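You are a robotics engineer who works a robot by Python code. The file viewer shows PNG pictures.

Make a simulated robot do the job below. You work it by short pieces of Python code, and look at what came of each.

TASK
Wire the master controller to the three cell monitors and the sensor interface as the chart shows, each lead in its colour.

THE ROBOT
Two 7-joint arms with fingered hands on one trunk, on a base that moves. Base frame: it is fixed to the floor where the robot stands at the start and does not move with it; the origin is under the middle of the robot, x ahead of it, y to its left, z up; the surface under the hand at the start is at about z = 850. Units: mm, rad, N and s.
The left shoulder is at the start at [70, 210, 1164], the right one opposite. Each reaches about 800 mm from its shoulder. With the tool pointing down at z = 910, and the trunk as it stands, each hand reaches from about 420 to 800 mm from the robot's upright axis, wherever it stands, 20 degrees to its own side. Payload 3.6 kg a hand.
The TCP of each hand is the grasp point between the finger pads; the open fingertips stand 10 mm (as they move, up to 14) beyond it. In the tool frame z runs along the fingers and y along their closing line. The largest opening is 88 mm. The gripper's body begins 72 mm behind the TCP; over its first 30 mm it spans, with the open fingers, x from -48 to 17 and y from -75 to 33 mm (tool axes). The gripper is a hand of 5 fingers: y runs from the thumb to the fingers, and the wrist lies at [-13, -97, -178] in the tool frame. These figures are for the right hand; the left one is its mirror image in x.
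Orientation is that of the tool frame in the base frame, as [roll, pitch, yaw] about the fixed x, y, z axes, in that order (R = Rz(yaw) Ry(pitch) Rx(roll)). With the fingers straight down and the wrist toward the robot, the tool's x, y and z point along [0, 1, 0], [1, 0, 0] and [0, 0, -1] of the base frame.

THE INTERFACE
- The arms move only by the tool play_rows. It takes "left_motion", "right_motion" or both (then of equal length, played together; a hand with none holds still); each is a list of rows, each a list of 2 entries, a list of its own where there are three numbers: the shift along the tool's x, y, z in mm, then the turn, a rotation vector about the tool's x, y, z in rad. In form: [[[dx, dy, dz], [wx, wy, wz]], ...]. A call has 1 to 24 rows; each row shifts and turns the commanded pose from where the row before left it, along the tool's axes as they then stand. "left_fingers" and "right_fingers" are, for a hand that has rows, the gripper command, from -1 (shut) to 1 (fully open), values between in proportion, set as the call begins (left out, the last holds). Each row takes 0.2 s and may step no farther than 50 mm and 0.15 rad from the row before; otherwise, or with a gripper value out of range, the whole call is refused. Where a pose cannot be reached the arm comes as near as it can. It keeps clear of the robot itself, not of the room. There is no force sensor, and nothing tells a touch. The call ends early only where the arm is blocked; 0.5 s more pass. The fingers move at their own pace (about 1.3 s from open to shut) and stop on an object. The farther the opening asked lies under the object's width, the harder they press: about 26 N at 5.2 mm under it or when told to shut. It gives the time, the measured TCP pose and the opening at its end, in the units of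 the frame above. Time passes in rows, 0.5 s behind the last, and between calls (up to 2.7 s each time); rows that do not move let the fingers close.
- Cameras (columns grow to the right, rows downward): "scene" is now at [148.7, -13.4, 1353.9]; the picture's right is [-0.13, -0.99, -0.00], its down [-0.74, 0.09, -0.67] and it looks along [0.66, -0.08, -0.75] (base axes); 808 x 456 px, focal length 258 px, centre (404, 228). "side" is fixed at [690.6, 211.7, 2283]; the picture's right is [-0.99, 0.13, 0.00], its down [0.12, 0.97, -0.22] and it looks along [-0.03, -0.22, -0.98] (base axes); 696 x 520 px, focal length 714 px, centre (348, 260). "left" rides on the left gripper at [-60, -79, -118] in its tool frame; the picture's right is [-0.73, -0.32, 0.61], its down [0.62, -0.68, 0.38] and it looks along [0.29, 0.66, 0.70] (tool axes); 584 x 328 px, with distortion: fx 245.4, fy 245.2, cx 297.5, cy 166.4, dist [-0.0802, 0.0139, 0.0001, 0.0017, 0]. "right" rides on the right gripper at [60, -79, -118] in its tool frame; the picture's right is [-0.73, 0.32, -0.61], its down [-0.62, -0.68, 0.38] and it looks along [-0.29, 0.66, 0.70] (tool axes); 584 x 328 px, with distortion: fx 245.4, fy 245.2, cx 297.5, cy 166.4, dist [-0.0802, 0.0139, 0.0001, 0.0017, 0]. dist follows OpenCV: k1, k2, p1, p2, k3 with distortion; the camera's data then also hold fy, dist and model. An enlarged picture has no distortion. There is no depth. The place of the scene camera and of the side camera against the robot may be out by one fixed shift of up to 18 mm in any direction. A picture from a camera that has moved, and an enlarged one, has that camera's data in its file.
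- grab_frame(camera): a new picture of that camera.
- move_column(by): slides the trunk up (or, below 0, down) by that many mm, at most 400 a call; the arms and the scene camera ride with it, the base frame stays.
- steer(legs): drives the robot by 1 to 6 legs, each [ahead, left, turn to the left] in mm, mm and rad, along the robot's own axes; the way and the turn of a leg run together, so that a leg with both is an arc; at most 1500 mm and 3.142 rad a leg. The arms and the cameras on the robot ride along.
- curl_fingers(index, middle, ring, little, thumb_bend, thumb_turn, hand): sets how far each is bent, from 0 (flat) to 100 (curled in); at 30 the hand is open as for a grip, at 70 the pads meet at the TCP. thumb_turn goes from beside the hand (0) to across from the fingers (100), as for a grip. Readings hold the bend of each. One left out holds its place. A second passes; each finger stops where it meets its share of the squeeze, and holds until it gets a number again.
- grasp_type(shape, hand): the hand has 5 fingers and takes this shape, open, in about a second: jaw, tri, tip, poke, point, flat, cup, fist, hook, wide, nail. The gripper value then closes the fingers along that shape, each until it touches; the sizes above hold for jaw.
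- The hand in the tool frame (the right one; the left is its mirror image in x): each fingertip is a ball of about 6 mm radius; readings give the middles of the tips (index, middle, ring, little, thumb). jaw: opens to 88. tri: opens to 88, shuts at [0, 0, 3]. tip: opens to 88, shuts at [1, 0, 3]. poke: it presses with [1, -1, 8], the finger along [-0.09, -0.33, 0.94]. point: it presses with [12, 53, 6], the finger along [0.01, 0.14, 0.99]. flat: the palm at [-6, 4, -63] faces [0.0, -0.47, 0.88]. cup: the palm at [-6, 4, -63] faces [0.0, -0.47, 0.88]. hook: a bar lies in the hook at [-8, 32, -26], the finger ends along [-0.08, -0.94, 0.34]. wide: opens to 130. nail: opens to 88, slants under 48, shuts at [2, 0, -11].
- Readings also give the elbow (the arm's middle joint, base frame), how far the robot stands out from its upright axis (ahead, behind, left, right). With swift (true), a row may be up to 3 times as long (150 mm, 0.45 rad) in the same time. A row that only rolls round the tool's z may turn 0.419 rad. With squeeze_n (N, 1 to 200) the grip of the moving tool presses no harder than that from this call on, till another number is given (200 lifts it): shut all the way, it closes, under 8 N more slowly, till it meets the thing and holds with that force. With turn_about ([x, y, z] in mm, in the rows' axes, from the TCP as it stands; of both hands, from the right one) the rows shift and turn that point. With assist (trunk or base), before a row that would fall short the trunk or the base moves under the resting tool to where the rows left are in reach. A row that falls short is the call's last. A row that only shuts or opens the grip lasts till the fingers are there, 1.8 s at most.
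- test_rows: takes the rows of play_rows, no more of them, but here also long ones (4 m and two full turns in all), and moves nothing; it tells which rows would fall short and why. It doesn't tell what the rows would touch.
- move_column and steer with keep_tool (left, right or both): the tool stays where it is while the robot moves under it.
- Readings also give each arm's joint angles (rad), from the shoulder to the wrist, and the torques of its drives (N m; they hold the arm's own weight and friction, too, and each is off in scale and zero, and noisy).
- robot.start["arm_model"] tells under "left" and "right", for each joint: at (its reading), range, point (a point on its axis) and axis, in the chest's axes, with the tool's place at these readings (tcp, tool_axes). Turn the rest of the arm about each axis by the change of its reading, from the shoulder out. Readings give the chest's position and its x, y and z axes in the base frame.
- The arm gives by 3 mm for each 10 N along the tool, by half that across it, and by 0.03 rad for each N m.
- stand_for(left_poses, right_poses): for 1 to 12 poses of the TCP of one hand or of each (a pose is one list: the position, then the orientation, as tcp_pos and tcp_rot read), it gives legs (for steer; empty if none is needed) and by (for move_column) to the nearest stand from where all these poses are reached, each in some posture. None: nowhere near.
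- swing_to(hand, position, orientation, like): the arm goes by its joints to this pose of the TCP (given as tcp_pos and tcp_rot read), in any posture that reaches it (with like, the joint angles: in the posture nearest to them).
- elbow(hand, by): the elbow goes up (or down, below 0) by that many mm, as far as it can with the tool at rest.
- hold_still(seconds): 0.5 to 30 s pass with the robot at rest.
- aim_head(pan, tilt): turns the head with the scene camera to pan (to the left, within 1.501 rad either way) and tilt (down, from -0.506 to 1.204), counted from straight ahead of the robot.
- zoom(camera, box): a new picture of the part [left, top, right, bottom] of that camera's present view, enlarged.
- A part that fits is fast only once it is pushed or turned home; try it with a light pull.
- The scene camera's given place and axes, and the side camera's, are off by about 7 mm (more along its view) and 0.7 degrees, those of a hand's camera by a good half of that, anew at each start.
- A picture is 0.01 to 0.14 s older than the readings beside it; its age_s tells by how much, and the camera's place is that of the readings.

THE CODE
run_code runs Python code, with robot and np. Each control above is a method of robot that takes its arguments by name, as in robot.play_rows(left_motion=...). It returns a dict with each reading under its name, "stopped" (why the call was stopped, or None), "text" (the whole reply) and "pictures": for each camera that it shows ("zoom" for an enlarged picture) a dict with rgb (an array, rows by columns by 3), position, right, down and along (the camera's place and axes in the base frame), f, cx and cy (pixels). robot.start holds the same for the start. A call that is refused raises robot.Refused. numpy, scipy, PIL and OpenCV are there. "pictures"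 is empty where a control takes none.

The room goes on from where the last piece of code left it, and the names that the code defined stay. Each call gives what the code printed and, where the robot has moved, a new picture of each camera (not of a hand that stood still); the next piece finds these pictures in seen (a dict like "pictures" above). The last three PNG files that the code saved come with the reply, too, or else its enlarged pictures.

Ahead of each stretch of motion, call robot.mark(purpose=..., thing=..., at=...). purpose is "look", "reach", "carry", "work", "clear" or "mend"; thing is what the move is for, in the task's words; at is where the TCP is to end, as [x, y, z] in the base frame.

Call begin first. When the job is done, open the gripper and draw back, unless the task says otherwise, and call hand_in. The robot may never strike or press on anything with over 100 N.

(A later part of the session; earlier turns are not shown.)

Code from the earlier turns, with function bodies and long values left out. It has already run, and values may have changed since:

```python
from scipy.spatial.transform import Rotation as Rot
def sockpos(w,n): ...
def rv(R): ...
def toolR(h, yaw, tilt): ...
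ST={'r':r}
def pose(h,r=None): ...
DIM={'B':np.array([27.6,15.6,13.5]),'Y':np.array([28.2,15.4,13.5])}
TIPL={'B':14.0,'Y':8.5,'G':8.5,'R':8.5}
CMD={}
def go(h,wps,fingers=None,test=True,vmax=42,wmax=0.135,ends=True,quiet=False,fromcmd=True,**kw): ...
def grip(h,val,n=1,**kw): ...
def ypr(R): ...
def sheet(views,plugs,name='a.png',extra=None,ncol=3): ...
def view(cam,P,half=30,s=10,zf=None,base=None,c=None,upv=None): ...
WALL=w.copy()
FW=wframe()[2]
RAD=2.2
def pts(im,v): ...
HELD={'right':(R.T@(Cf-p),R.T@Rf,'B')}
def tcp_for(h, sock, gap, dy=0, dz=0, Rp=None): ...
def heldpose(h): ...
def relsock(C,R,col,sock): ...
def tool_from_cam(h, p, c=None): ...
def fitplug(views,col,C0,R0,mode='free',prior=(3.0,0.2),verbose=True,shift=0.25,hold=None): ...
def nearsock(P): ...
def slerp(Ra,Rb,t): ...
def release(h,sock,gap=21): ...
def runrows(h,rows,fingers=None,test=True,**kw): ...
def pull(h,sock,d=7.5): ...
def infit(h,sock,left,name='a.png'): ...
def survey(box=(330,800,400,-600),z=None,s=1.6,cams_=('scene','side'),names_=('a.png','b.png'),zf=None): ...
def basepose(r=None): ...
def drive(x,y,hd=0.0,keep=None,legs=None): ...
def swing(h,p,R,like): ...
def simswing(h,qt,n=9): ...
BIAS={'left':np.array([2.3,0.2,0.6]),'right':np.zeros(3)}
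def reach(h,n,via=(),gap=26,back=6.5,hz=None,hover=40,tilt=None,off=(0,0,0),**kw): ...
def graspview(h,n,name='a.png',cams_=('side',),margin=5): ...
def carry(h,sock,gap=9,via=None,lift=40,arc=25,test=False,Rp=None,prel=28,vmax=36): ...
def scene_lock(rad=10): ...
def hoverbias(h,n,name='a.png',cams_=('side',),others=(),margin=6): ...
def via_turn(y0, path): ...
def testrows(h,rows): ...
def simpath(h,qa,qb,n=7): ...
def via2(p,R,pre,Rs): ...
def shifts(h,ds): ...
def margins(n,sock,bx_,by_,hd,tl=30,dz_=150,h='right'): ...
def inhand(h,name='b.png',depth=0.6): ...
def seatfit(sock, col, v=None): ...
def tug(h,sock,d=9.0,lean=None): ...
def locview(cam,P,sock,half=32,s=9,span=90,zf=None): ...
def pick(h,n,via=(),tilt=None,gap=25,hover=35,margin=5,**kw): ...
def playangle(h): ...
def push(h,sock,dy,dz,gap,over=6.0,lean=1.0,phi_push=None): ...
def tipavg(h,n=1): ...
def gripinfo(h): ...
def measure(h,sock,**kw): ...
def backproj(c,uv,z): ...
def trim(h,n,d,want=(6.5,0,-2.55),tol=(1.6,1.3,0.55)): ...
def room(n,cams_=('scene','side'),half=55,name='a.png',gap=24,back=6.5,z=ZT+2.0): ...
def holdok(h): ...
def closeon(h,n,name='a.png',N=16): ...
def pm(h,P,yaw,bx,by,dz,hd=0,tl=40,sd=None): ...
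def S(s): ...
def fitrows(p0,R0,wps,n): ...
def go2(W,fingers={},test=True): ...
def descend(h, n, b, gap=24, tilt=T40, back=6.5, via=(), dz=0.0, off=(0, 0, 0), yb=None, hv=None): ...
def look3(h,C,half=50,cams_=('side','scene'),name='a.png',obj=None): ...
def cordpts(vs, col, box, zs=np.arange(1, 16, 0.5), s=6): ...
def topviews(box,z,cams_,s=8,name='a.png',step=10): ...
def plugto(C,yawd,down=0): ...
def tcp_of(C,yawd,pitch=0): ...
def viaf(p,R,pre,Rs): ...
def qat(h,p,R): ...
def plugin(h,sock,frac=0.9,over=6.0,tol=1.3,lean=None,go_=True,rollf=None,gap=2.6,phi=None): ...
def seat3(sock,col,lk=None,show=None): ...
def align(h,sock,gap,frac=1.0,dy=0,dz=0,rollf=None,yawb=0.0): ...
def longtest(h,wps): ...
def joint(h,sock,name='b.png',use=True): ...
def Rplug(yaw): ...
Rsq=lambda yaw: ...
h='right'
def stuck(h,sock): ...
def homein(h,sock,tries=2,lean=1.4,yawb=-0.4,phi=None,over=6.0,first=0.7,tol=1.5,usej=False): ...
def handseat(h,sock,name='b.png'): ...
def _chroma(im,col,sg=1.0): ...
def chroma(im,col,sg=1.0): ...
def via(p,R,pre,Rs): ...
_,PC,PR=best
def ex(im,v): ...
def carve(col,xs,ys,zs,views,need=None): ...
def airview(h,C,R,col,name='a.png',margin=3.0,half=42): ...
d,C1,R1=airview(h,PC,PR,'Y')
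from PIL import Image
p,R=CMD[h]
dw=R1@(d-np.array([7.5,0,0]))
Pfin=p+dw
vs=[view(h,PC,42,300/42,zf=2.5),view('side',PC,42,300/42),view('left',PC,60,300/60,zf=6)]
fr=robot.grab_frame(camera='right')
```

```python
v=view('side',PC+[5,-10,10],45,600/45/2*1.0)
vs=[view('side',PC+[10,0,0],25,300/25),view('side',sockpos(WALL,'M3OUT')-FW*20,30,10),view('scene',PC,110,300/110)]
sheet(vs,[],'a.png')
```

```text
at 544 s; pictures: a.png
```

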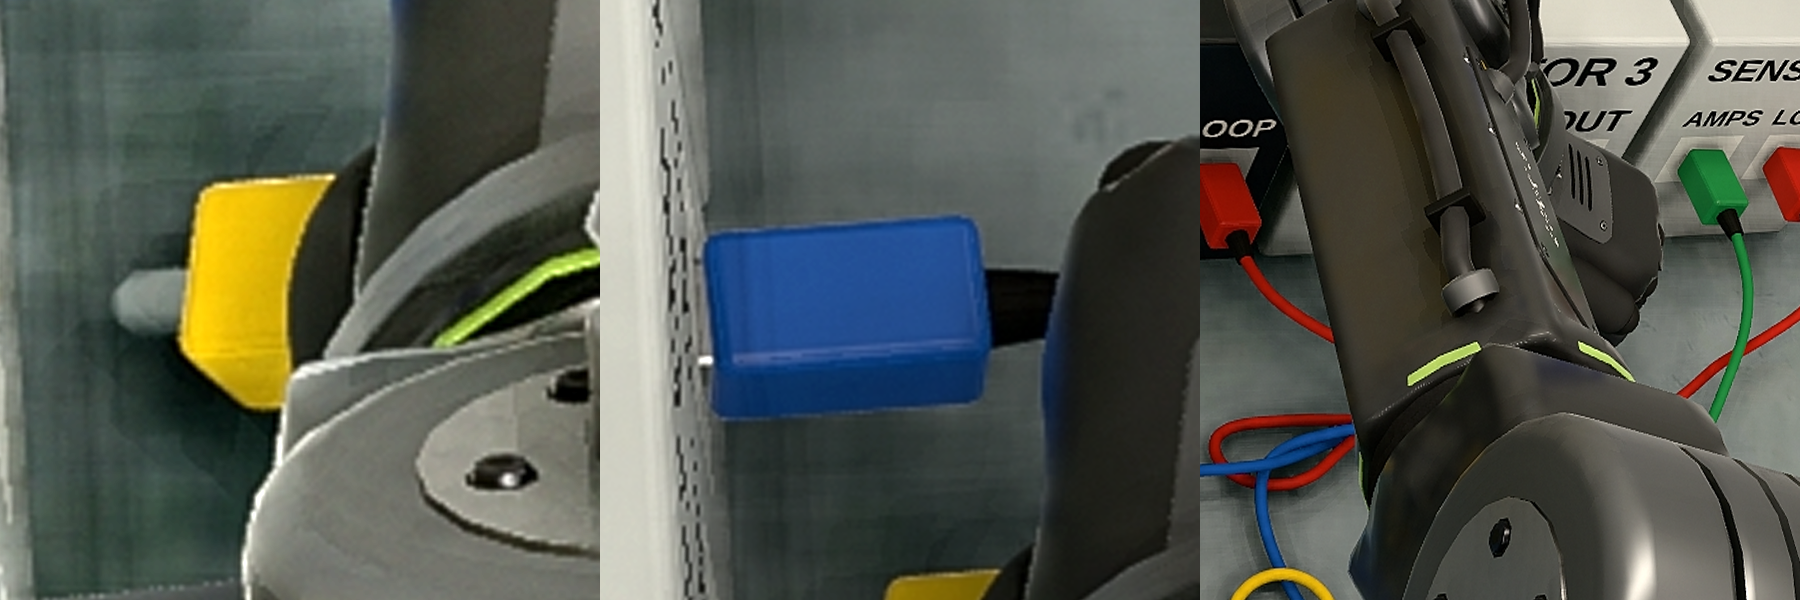

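```python
print(TIPL, RAD)
seatfit('M3OUT','B')
v=view('side',PC+[10,0,0],25,300/25); v['margin']=8
outs=[]
for pit in (20,25,30,35):
    R0=Rot.from_euler('ZYX',[-17.8,pit,-4],degrees=True).as_matrix()
    L=DIM['Y'][0]/2+TIPL['Y']
    tipz=PC[2]+PR[2,0]*(L-3)
    C0=PC+[5,1,0]; C0[2]=tipz-R0[2,0]*(L-3)
    los=(C0-v['position'])/np.linalg.norm(C0-v['position'])
    v['margin']=6
    C,Rr=fitplug([v],'Y',C0,R0,prior=(3,0.06),shift=0.02,hold=(los,0.3),verbose=False)
    v['margin']=1.5
    C,Rr=fitplug([v],'Y',C,Rr,prior=(1.5,0.06),shift=0.02,hold=(los,0.3))
    print(pit,C,ypr(Rr)); outs.append((C,Rr,'Y'))
sheet([v],[outs[0]],'a.png',extra=pts); sheet([v],[outs[2]],'b.png',extra=pts)
p_,R_=pose(h); t=np.array(ST['r'][h+'_fingertips']); print([p_+R_@x for x in t])
```

```text
{'B': 13.0, 'Y': 9.2, 'G': 9.2, 'R': 9.2, 'Z': 9.2} 2.2
  seat M3OUT: out by 0.70 mm, side 1.57, skew -0.2 deg (284 pts)
  fit [('side', 111, 0.06)] shifts [0. 0.]
20 [ 710.86 -371.17  861.5 ] [-12.94  22.69  -0.9 ]
  fit [('side', 111, 0.05)] shifts [-0.  0.]
25 [ 710.85 -370.59  862.89] [-12.98  22.88  -0.95]
  fit [('side', 111, 0.06)] shifts [-0. -0.]
30 [ 710.84 -370.03  864.22] [-13.03  23.05  -1.01]
  fit [('side', 111, 0.05)] shifts [-0. -0.]
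35 [ 710.84 -369.5   865.49] [-13.09  23.23  -1.08]
[array([ 695.65, -384.26,  870.15]), array([ 688.05, -358.  ,  908.6 ]), array([ 674.61, -351.29,  913.06]), array([ 664.89, -347.24,  916.89]), array([ 705.83, -352.74,  867.86])]
at 544 s; pictures: a.png, b.png
```

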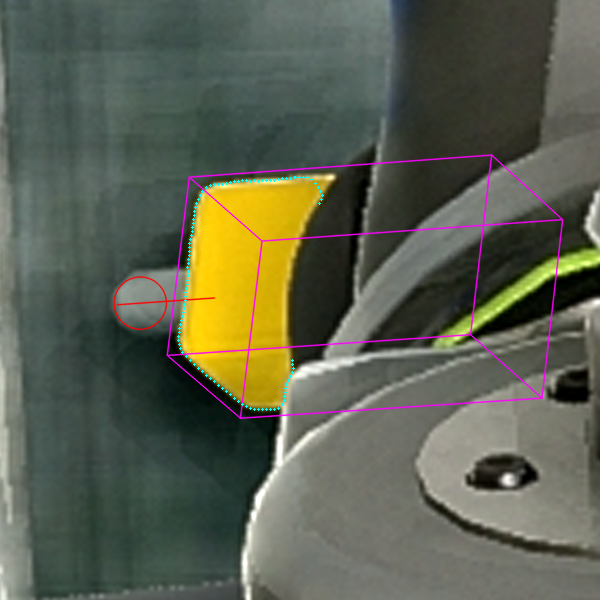

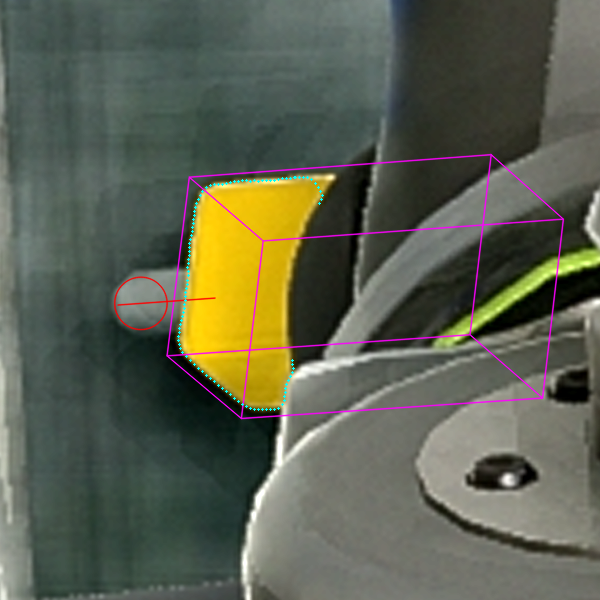

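```python
PC=np.array([710.86,-371.1,861.6]); PR=Rot.from_euler('ZYX',[-13,23,-1],degrees=True).as_matrix()
p,R=CMD[h]; b=np.array([1.5,2.4,-0.5])
Rn=Rot.from_euler('ZYX',[-16,22,-2],degrees=True).as_matrix()@toolR(h,np.radians(-2),np.radians(44))
mid=PC-PR@np.array([6.8,0,-0.6])
Pn=mid-Rn@np.array([0.3,0,3.0])-b
print(Pn-p,np.degrees(rv(Rn@R.T)), Pn+Rn@np.array([60,-79,-118]))
ok=go(h,[(Pn,Rn)],vmax=6,wmax=0.07,test='only')
```

```text
[ 2.95 -1.7  -3.81] [ -1.41 -10.59   0.86] [ 737.95 -293.77  996.15]
4 every row is in reach
right fingertips at the last pose, as now bent (base frame): [[700.0, -387.0, 865.0], [685.0, -360.0, 901.0], [670.0, -353.0, 903.0], [661.0, -349.0, 904.0], [709.0, -355.0, 864.0]]
at 544 s; pictures: scene, side
```

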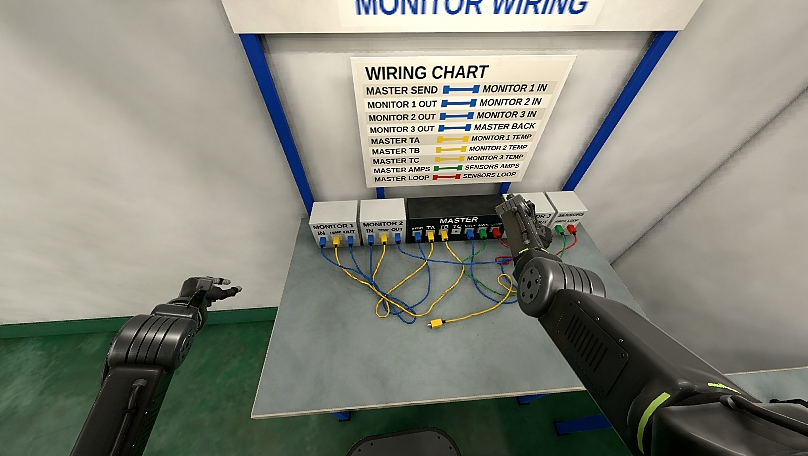

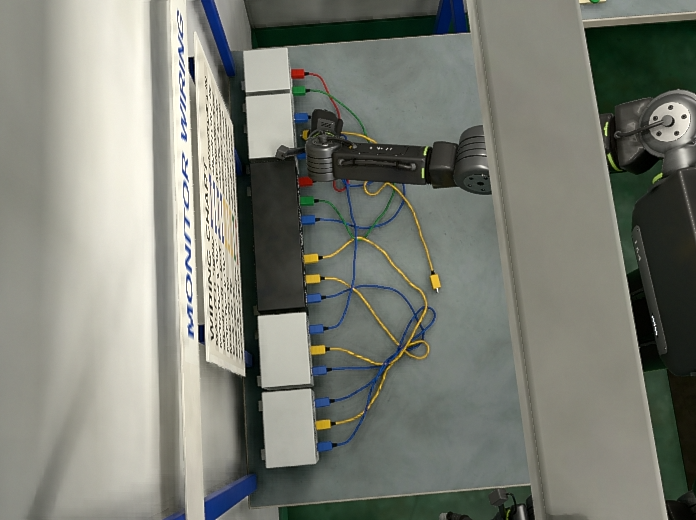

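```python
robot.mark(purpose='mend',thing='yellow lead plug for MONITOR 3 TEMP',at=(Pn+b).tolist())
r=go(h,[(Pn,Rn)],vmax=6,wmax=0.07)
d2,C2,R2=airview(h,PC,PR,'Y')
seatfit('M3OUT','B')
fr=robot.grab_frame(camera='right')
Image.fromarray(fr['pictures']['right']['rgb']).resize((1168,656)).save('b.png')
print(ST['r']['right_fingertips'])
```

```text
right pos [703.9, -370.0, 869.9] gap 21.5 q [0.668, 0.105, 0.353, 0.771, -0.901, -1.155, 1.894] stopped None base [106.5, 84.7, 0.006] chest [106.7, 88.8, 1313.0]
  err [1.72 1.61 1.93] [-0.28  0.29  0.04] 4 rows
  fit [('right', 241, 0.04)] shifts [0. 0.]
  plug minus tips (plug axes) [ 8.55 -2.13 -2.16] seen minus known [ 1.23 -2.53  0.61] ypr [-12.96  22.15  -0.44] b [0.74 4.79 1.42]
  seat M3OUT: out by 0.87 mm, side 0.93, skew 1.3 deg (288 pts)
[[-0.4, 16.1, 3.3], [-7.1, -3.7, -39.0], [-20.7, -5.8, -46.5], [-30.2, -6.5, -52.4], [0.1, -17.1, 3.1]]
at 545 s; pictures: scene, right, side, a.png, b.png
```

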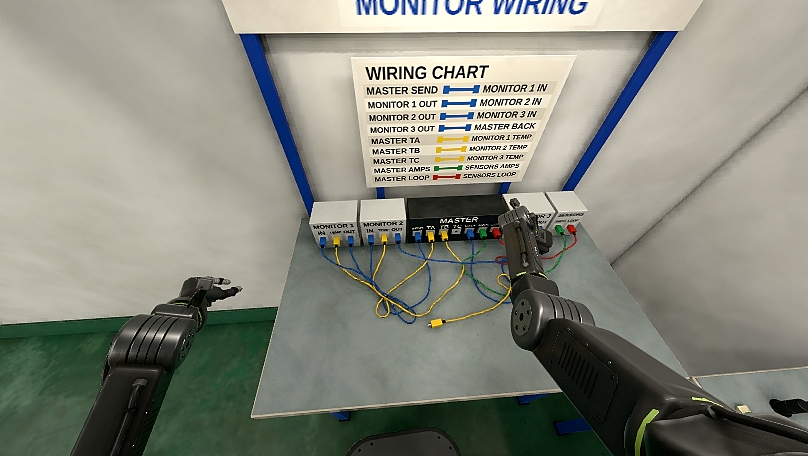

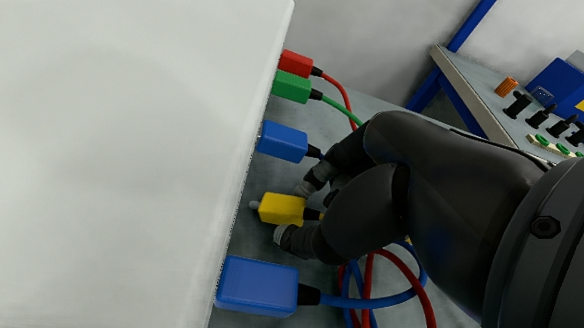

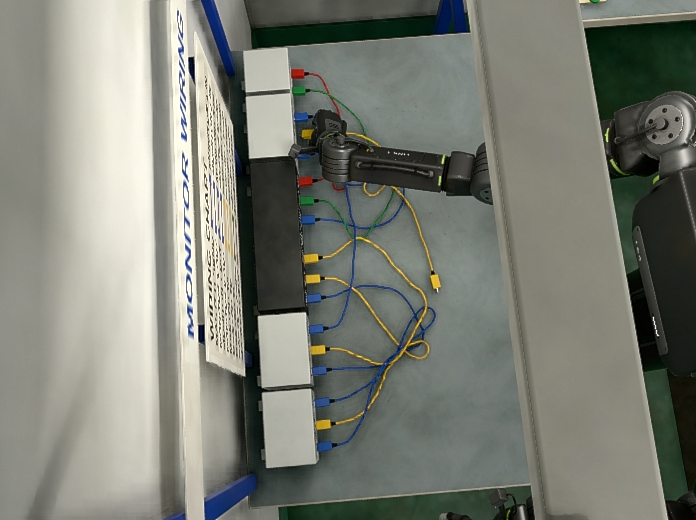

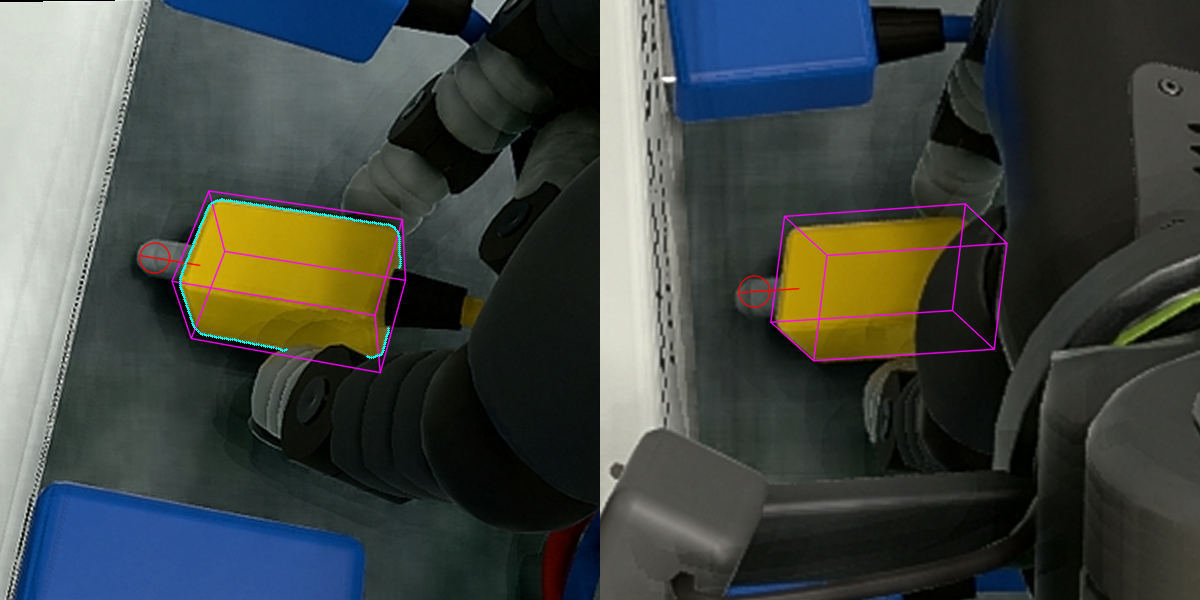

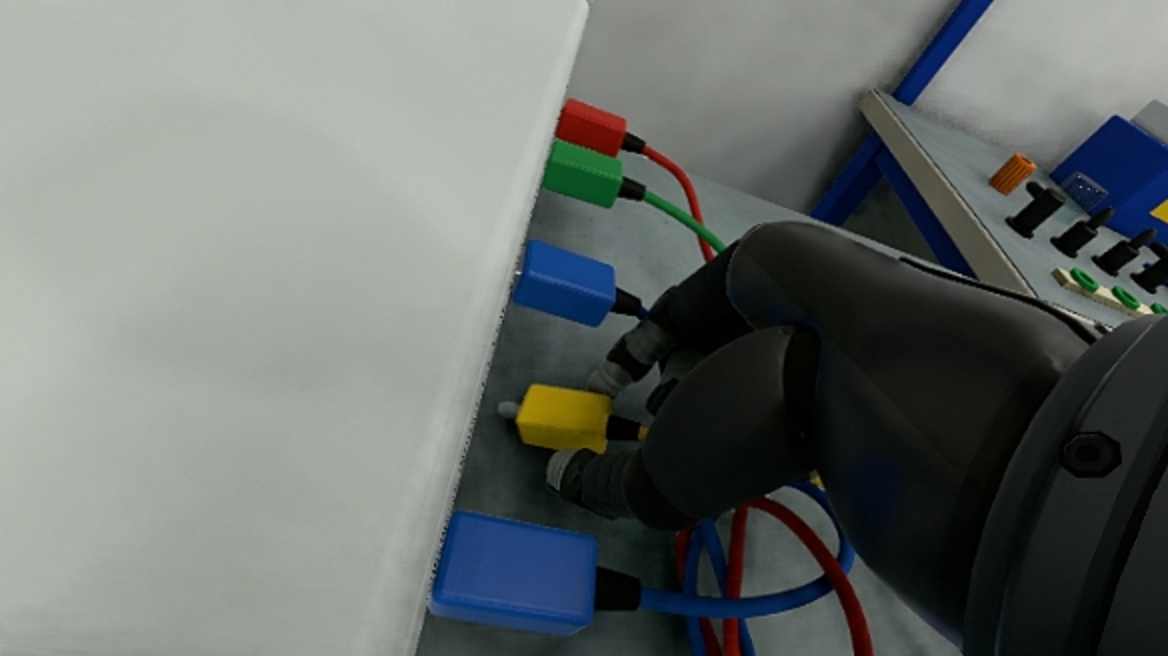

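```python
p,R=CMD[h]; dw=R2@np.array([2.2,-1.9,-1.7])
r=go(h,[(p+dw,R)],vmax=6)
d3,C3,R3=airview(h,PC,PR,'Y')
```

```text
right pos [703.6, -371.5, 867.3] gap 19.1 q [0.677, 0.112, 0.351, 0.744, -0.906, -1.143, 1.909] stopped None base [106.5, 84.7, 0.006] chest [106.7, 88.8, 1314.5]
  err [0.48 2.28 1.72] [-0.28  0.12  0.  ] 1 rows
  fit [('right', 237, 0.04)] shifts [0. 0.]
  plug minus tips (plug axes) [ 8.6  -2.24  0.14] seen minus known [ 2.47 -5.71  0.04] ypr [-13.9   20.64  -1.01] b [-1.08  7.41  1.47]
at 546 s; pictures: scene, side, a.png
```

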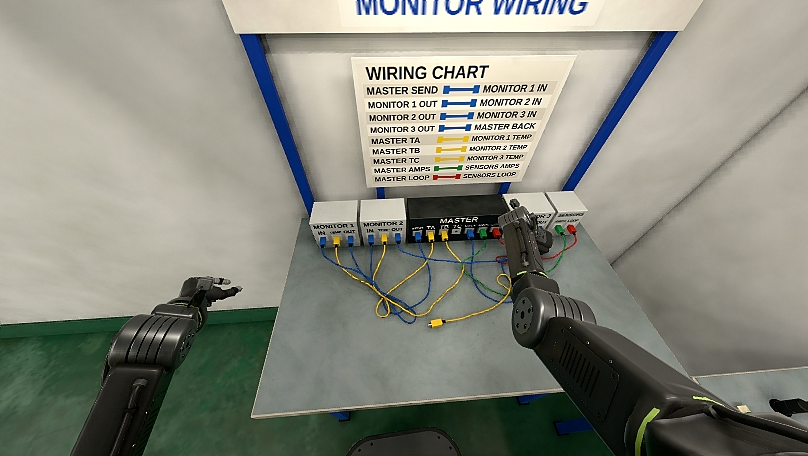

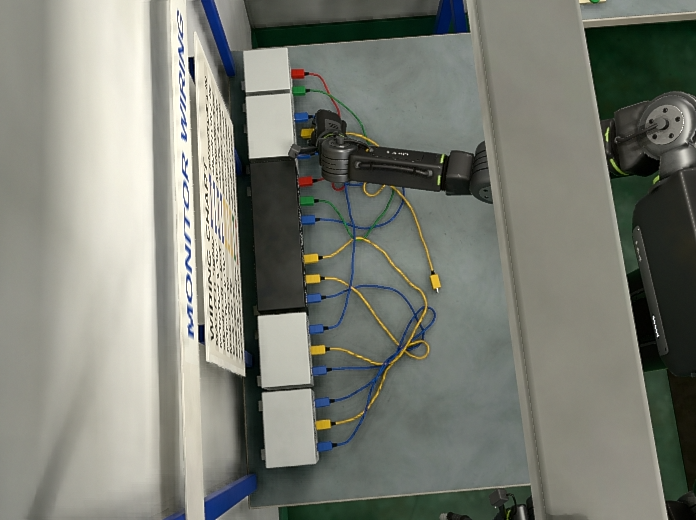

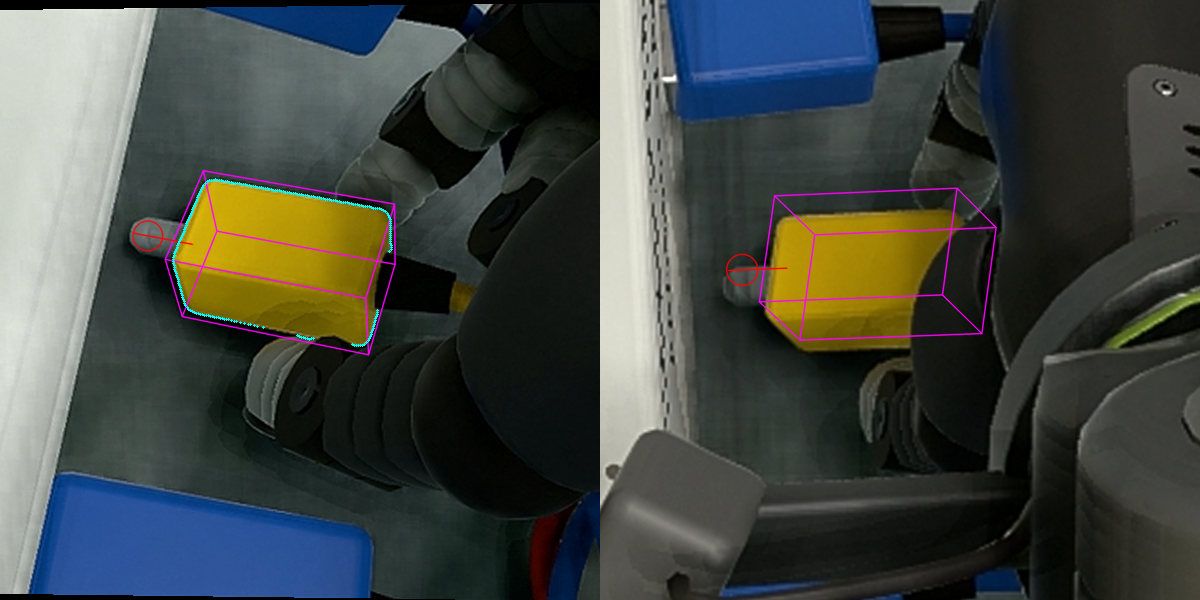

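```python
PC=np.array([712.3,-372.6,861.3]); PR=R3.copy()
p,R=CMD[h]; dw=np.array([3.2,-0.6,-0.5])
r=go(h,[(p+dw,R)],vmax=6)
d3,C3,R3=airview(h,PC,PR,'Y')
```

```text
right pos [705.8, -372.5, 865.3] gap 22.6 q [0.702, 0.12, 0.346, 0.695, -0.913, -1.131, 1.934] stopped None base [106.5, 84.7, 0.006] chest [106.2, 89.6, 1314.5]
  err [-0.52  1.88  0.22] [-0.48 -0.01 -0.29] 1 rows
  fit [('right', 271, 0.09)] shifts [-0.  0.]
  plug minus tips (plug axes) [ 6.5  -5.53 -2.73] seen minus known [ 0.54 -8.73 -1.15] ypr [-3.69  6.57  7.01] b [-1.22  7.93  2.91]
at 547 s; pictures: scene, right, side, a.png
```

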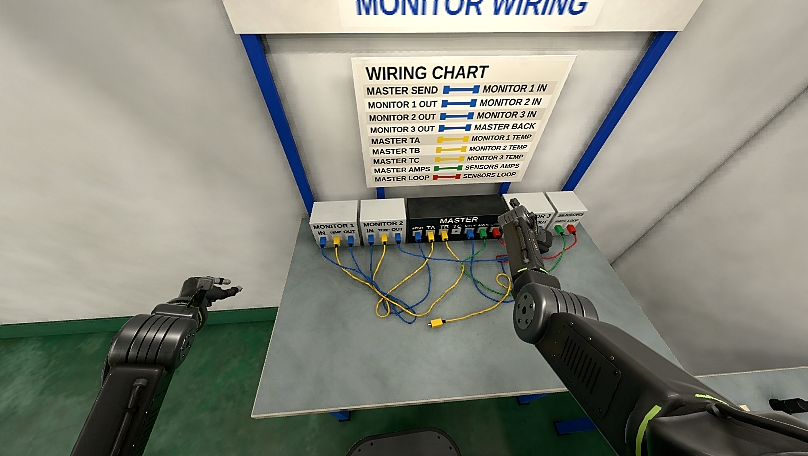

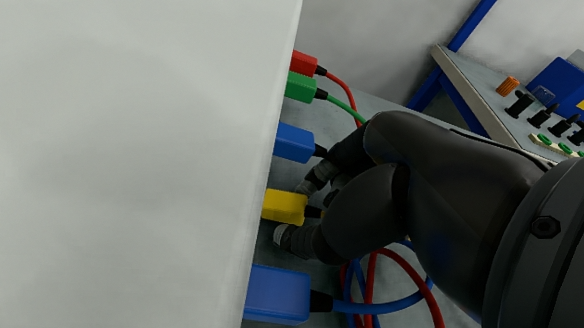

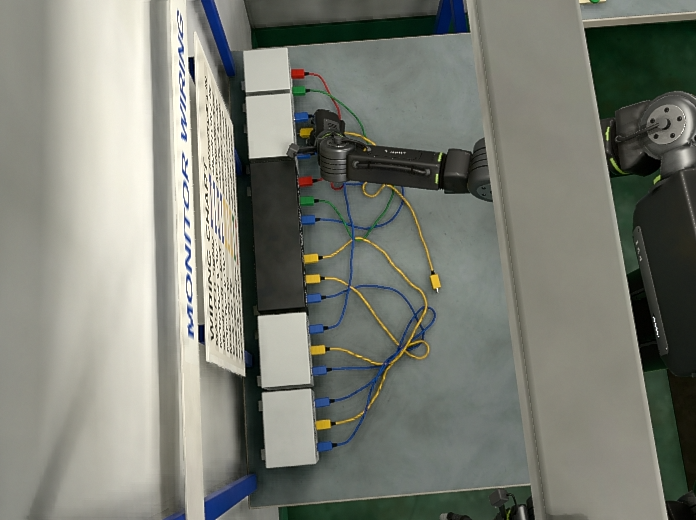

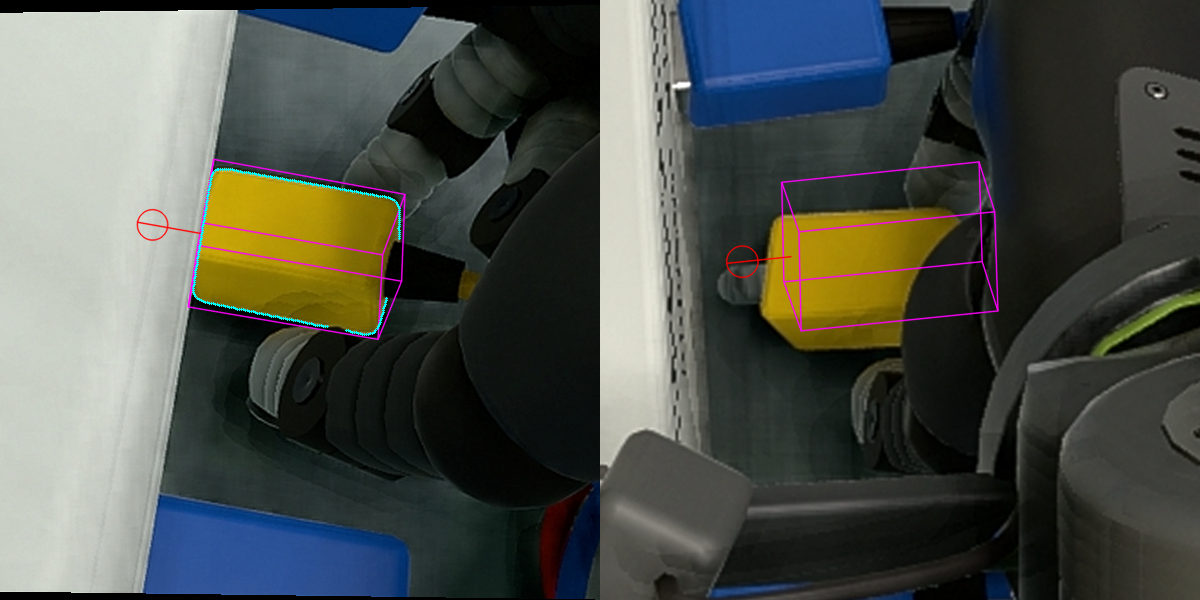

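```python
r=grip(h,-1,n=2,squeeze_n=19)
print(ST['r']['right_fingertips'],ST['r']['right_finger_gap'],pose(h)[0])
vs=[view(h,PC,42,300/42,zf=2.5),view('side',PC,42,300/42)]
sheet(vs,[],'a.png')
```

```text
gap 7.2 tips [-0.3, 12.0, 3.6] [-0.5, -11.3, 3.1] pos [705.6, -372.4, 866.0] None
[[-0.3, 12.0, 3.6], [-6.7, -2.6, -46.0], [-20.5, -6.2, -51.7], [-30.0, -6.1, -56.5], [-0.5, -11.3, 3.1]] 7.2 [ 705.6 -372.4  866. ]
at 549 s; pictures: scene, right, side, a.png
```

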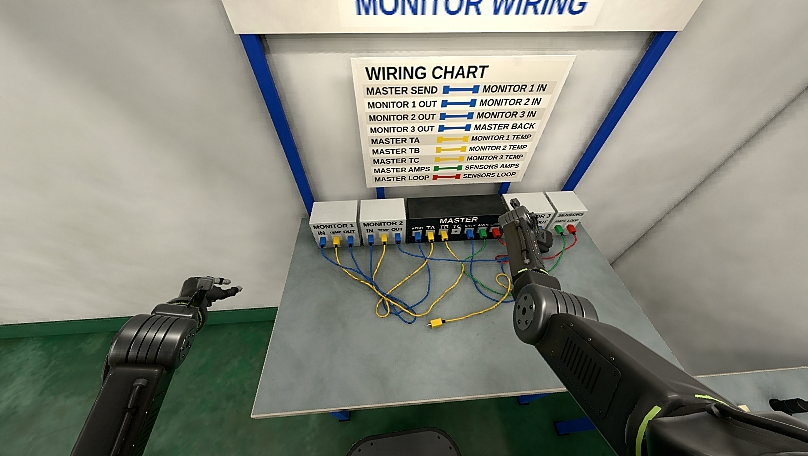

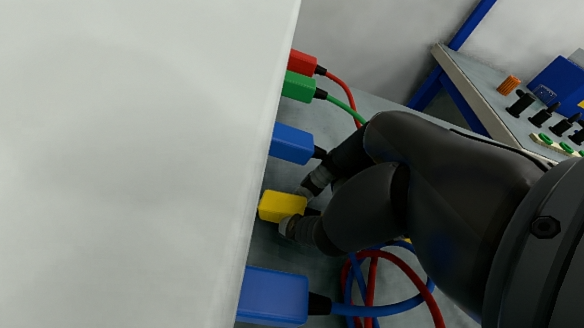

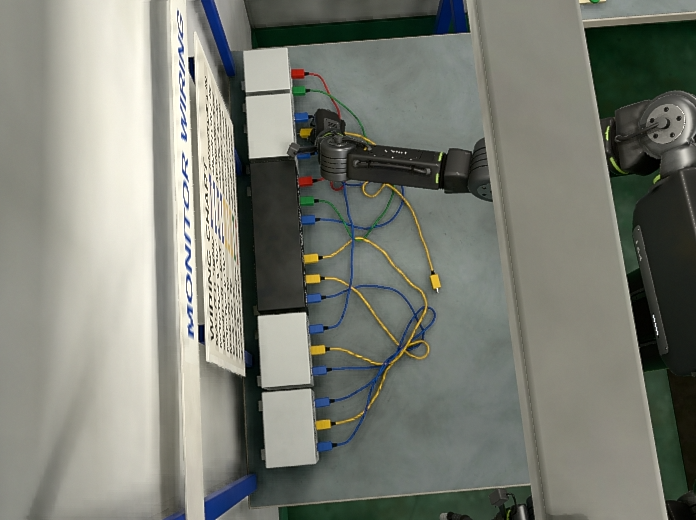

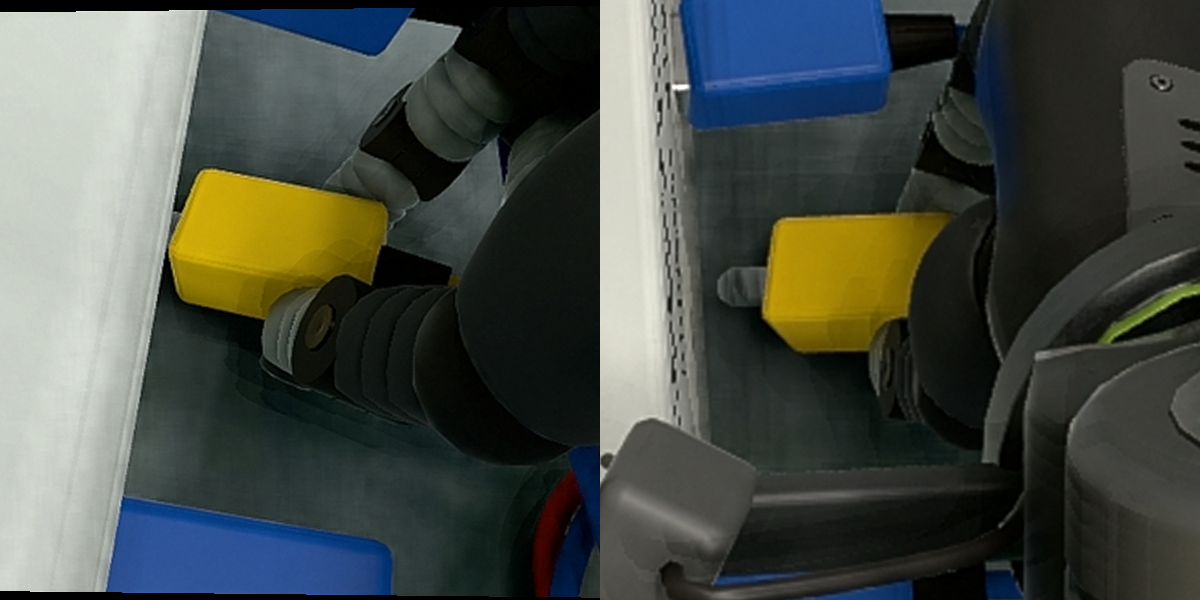

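```python
v=view(h,PC,32,300/32,zf=3); v['margin']=4
pw,Rw=tool_from_cam(h,v['tiles'][0])
R0=Rot.from_euler('ZYX',[-14,19,-1],degrees=True).as_matrix()
C0=pw+Rw@np.array([0,0.3,3.3])+R0@np.array([6.7,0,0.8])
los=(C0-v['position'])/np.linalg.norm(C0-v['position'])
C,Rr=fitplug([v],'Y',C0,R0,prior=(1.5,0.1),shift=0.02,hold=(los,0.8),verbose=False)
v['margin']=1.5; C,Rr=fitplug([v],'Y',C,Rr,prior=(0.8,0.05),shift=0.02,hold=(los,0.6))
HELD[h]=(Rw.T@(C-pw),Rw.T@Rr,'Y'); print(HELD[h][0],ypr(Rr),C); gripinfo(h)
vs=view('side',PC,32,300/32); vs['margin']=4
Cs,Rs_=fitplug([vs],'Y',np.array([713,-372.5,861]),Rr,prior=(2,0.06),shift=0.02,hold=(np.array([0,0,1.]),0.3)); print(Cs,ypr(Rs_))
sheet([v],[(C,Rr,'Y')],'a.png',extra=pts); sheet([vs],[(Cs,Rs_,'Y')],'b.png',extra=pts)
Ps,Rs=tcp_for(h,'M3T',8); print(Ps,CMD[h][0],np.degrees(rv(Rs@CMD[h][1].T)),Rs[:,2])
```

```text
fit [('right', 199, 0.03)] shifts [0. 0.]
[6.82 0.58 8.13] [-13.18  17.82  -1.9 ] [ 715.64 -379.3   861.88]
  tips in plug axes: index [ -9.33 -10.64  -1.18] thumb [-7.78 12.61 -0.72] play -4.1 gap 7.2
  fit [('side', 174, 0.06)] shifts [0. 0.]
[ 715.78 -375.83  861.08] [-12.91  18.12   0.22]
[ 699.42 -352.92  902.61] [ 706.32 -374.38  865.08] [ -0.79 -18.06   9.78] [ 0.64 -0.08 -0.77]
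at 549 s; pictures: a.png, b.png
```

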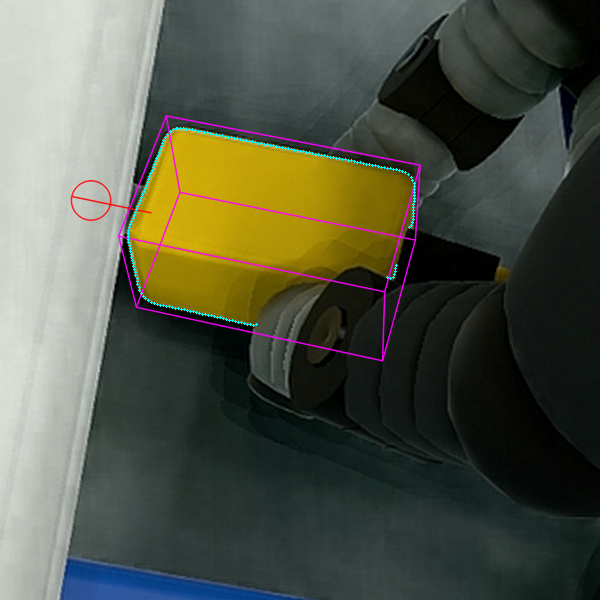

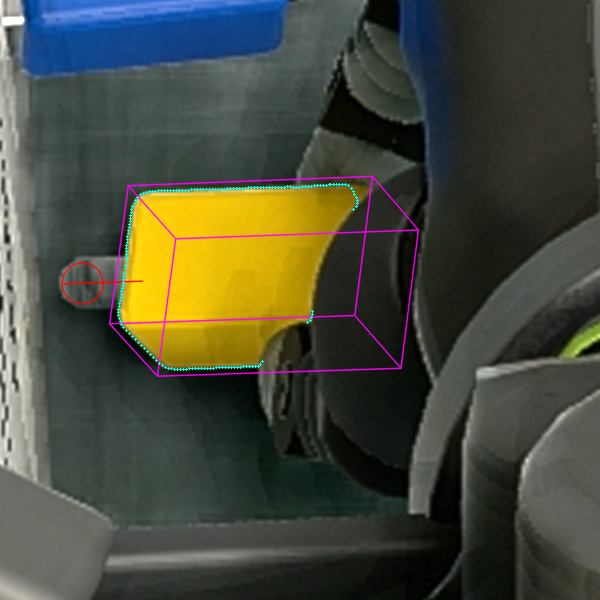

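```python
p,R=CMD[h]; Ps,Rs=tcp_for(h,'M3T',8)
robot.mark(purpose='carry',thing='yellow lead to MONITOR 3 TEMP',at=Ps.tolist())
Ps=Ps-BIAS[h]-np.array([0,1.0,0])
r=go(h,[(p+[-6,5,13],slerp(R,Rs,0.33)),(Ps+[-2,-3,-6],slerp(R,Rs,0.85)),(Ps,Rs)],vmax=9,wmax=0.07)
print(ST['r']['right_fingertips'])
e,a=measure(h,'M3T',prior=(1.2,0.14),margin=3.5,depth=0.5)
seatfit('M3OUT','B')
```

```text
right pos [698.7, -354.7, 900.9] gap 7.1 q [0.34, 0.157, 0.195, 1.283, -0.613, -1.035, 1.899] stopped None base [106.5, 84.6, 0.006] chest [106.9, 87.8, 1313.9]
  err [ 0.28  0.42 -1.11] [ 0.1   0.31 -0.15] 6 rows
[[-0.3, 10.9, 3.8], [-7.4, -1.3, -49.2], [-21.0, -4.1, -55.4], [-31.1, -4.2, -58.7], [-1.0, -10.4, 3.3]]
   right wall feats 7 7 rms 0.08 corr [-1.55  0.29 -0.61] [-0.03 -0.15  0.06]
  as held: [-7.38 -0.19 -1.01] [-0.23  0.22  0.12]
  fit [('right', 197, 0.04)] shifts [ 0. -0.]
  TIP vs socket [-7.35  0.01 -1.37] ypr [ 0.45  0.34 -0.59] | moved in hand [-0.17  0.07  0.27] turned [-0.72  0.12  0.68]
  tips in plug axes: index [-9.25 -9.36 -1.15] thumb [-8.01 11.92 -0.76] play -5.1 gap 7.1
  seat M3OUT: out by 1.11 mm, side 0.43, skew 2.9 deg (321 pts)
at 550 s; pictures: scene, right, side, a.png
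```

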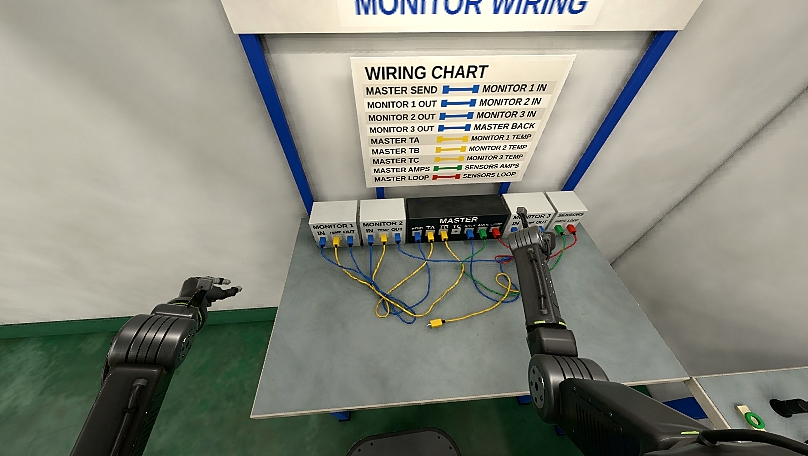

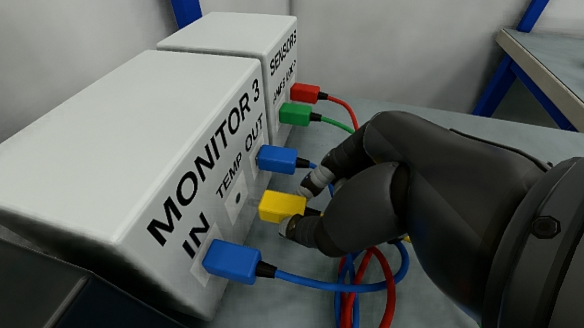

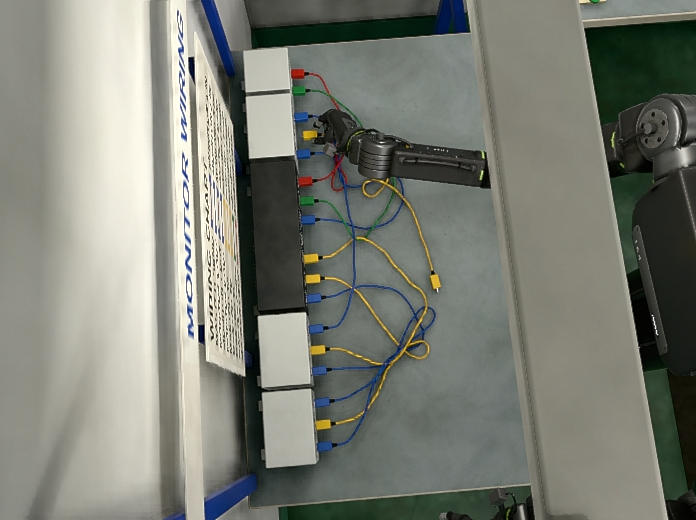

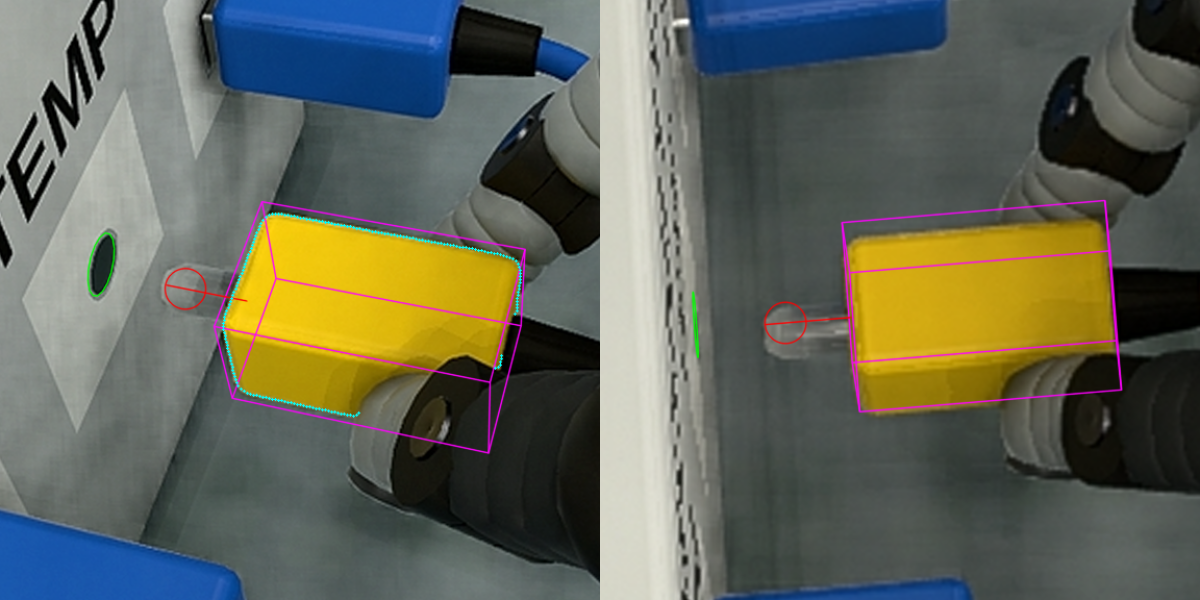

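```python
ok=homein(h,'M3T',lean=1.3)
print(ok, ST['r']['right_fingertips'])
if ok: handseat(h,'M3T')
```

```text
err [1.81 2.46 0.11] [-0.23  0.03 -0.15] 1 rows
   right wall feats 7 7 rms 0.05 corr [-1.65  1.43 -1.44] [ 0.02 -0.23 -0.02]
  as held: [-1.42  0.89  0.1 ] [-0.02 -0.18 -0.55]
  fit [('right', 196, 0.03)] shifts [ 0. -0.]
  TIP vs socket [-1.42  0.85 -0.2 ] ypr [ 0.07  0.1  -0.26] | moved in hand [-0.11  0.07  0.15] turned [0.29 0.28 0.09]
  tips in plug axes: index [-9.26 -9.28 -0.96] thumb [-7.99 12.   -0.67] play -5.0 gap 7.1
  tips [-0.3, 10.9, 3.8] [-1.0, -10.4, 3.3] q6 -1.038
  play -5.0 roll by -0.0
right pos [717.7, -355.5, 903.9] gap 7.0 q [0.41, 0.208, 0.112, 1.171, -0.59, -1.042, 1.988] stopped None base [106.4, 84.6, 0.006] chest [104.5, 87.0, 1315.1]
  give [-2.4  -0.36  0.51] torques [14.05, 2.22, -1.48, 6.15, 0.16, 2.02, 0.21] tips [1.0, 11.6, 4.3] [-3.1, -9.8, 2.1]
  seat M3T: out by 0.07 mm, side 0.17, skew 3.0 deg (269 pts)
True [[1.0, 11.6, 4.3], [-7.4, -1.3, -49.2], [-21.5, -3.1, -54.7], [-31.1, -4.2, -58.7], [-3.1, -9.8, 2.1]]
   right wall feats 6 6 rms 0.04 corr [-1.53  0.76 -0.87] [-0.02 -0.16 -0.07]
  fit [('right', 207, 0.05)] shifts [ 0. -0.]
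  front face vs socket [-0.2  -0.26 -0.08] ypr [ 3.72 -0.96 -4.49]
at 553 s; pictures: scene, right, side, c.png, a.png, b.png
```

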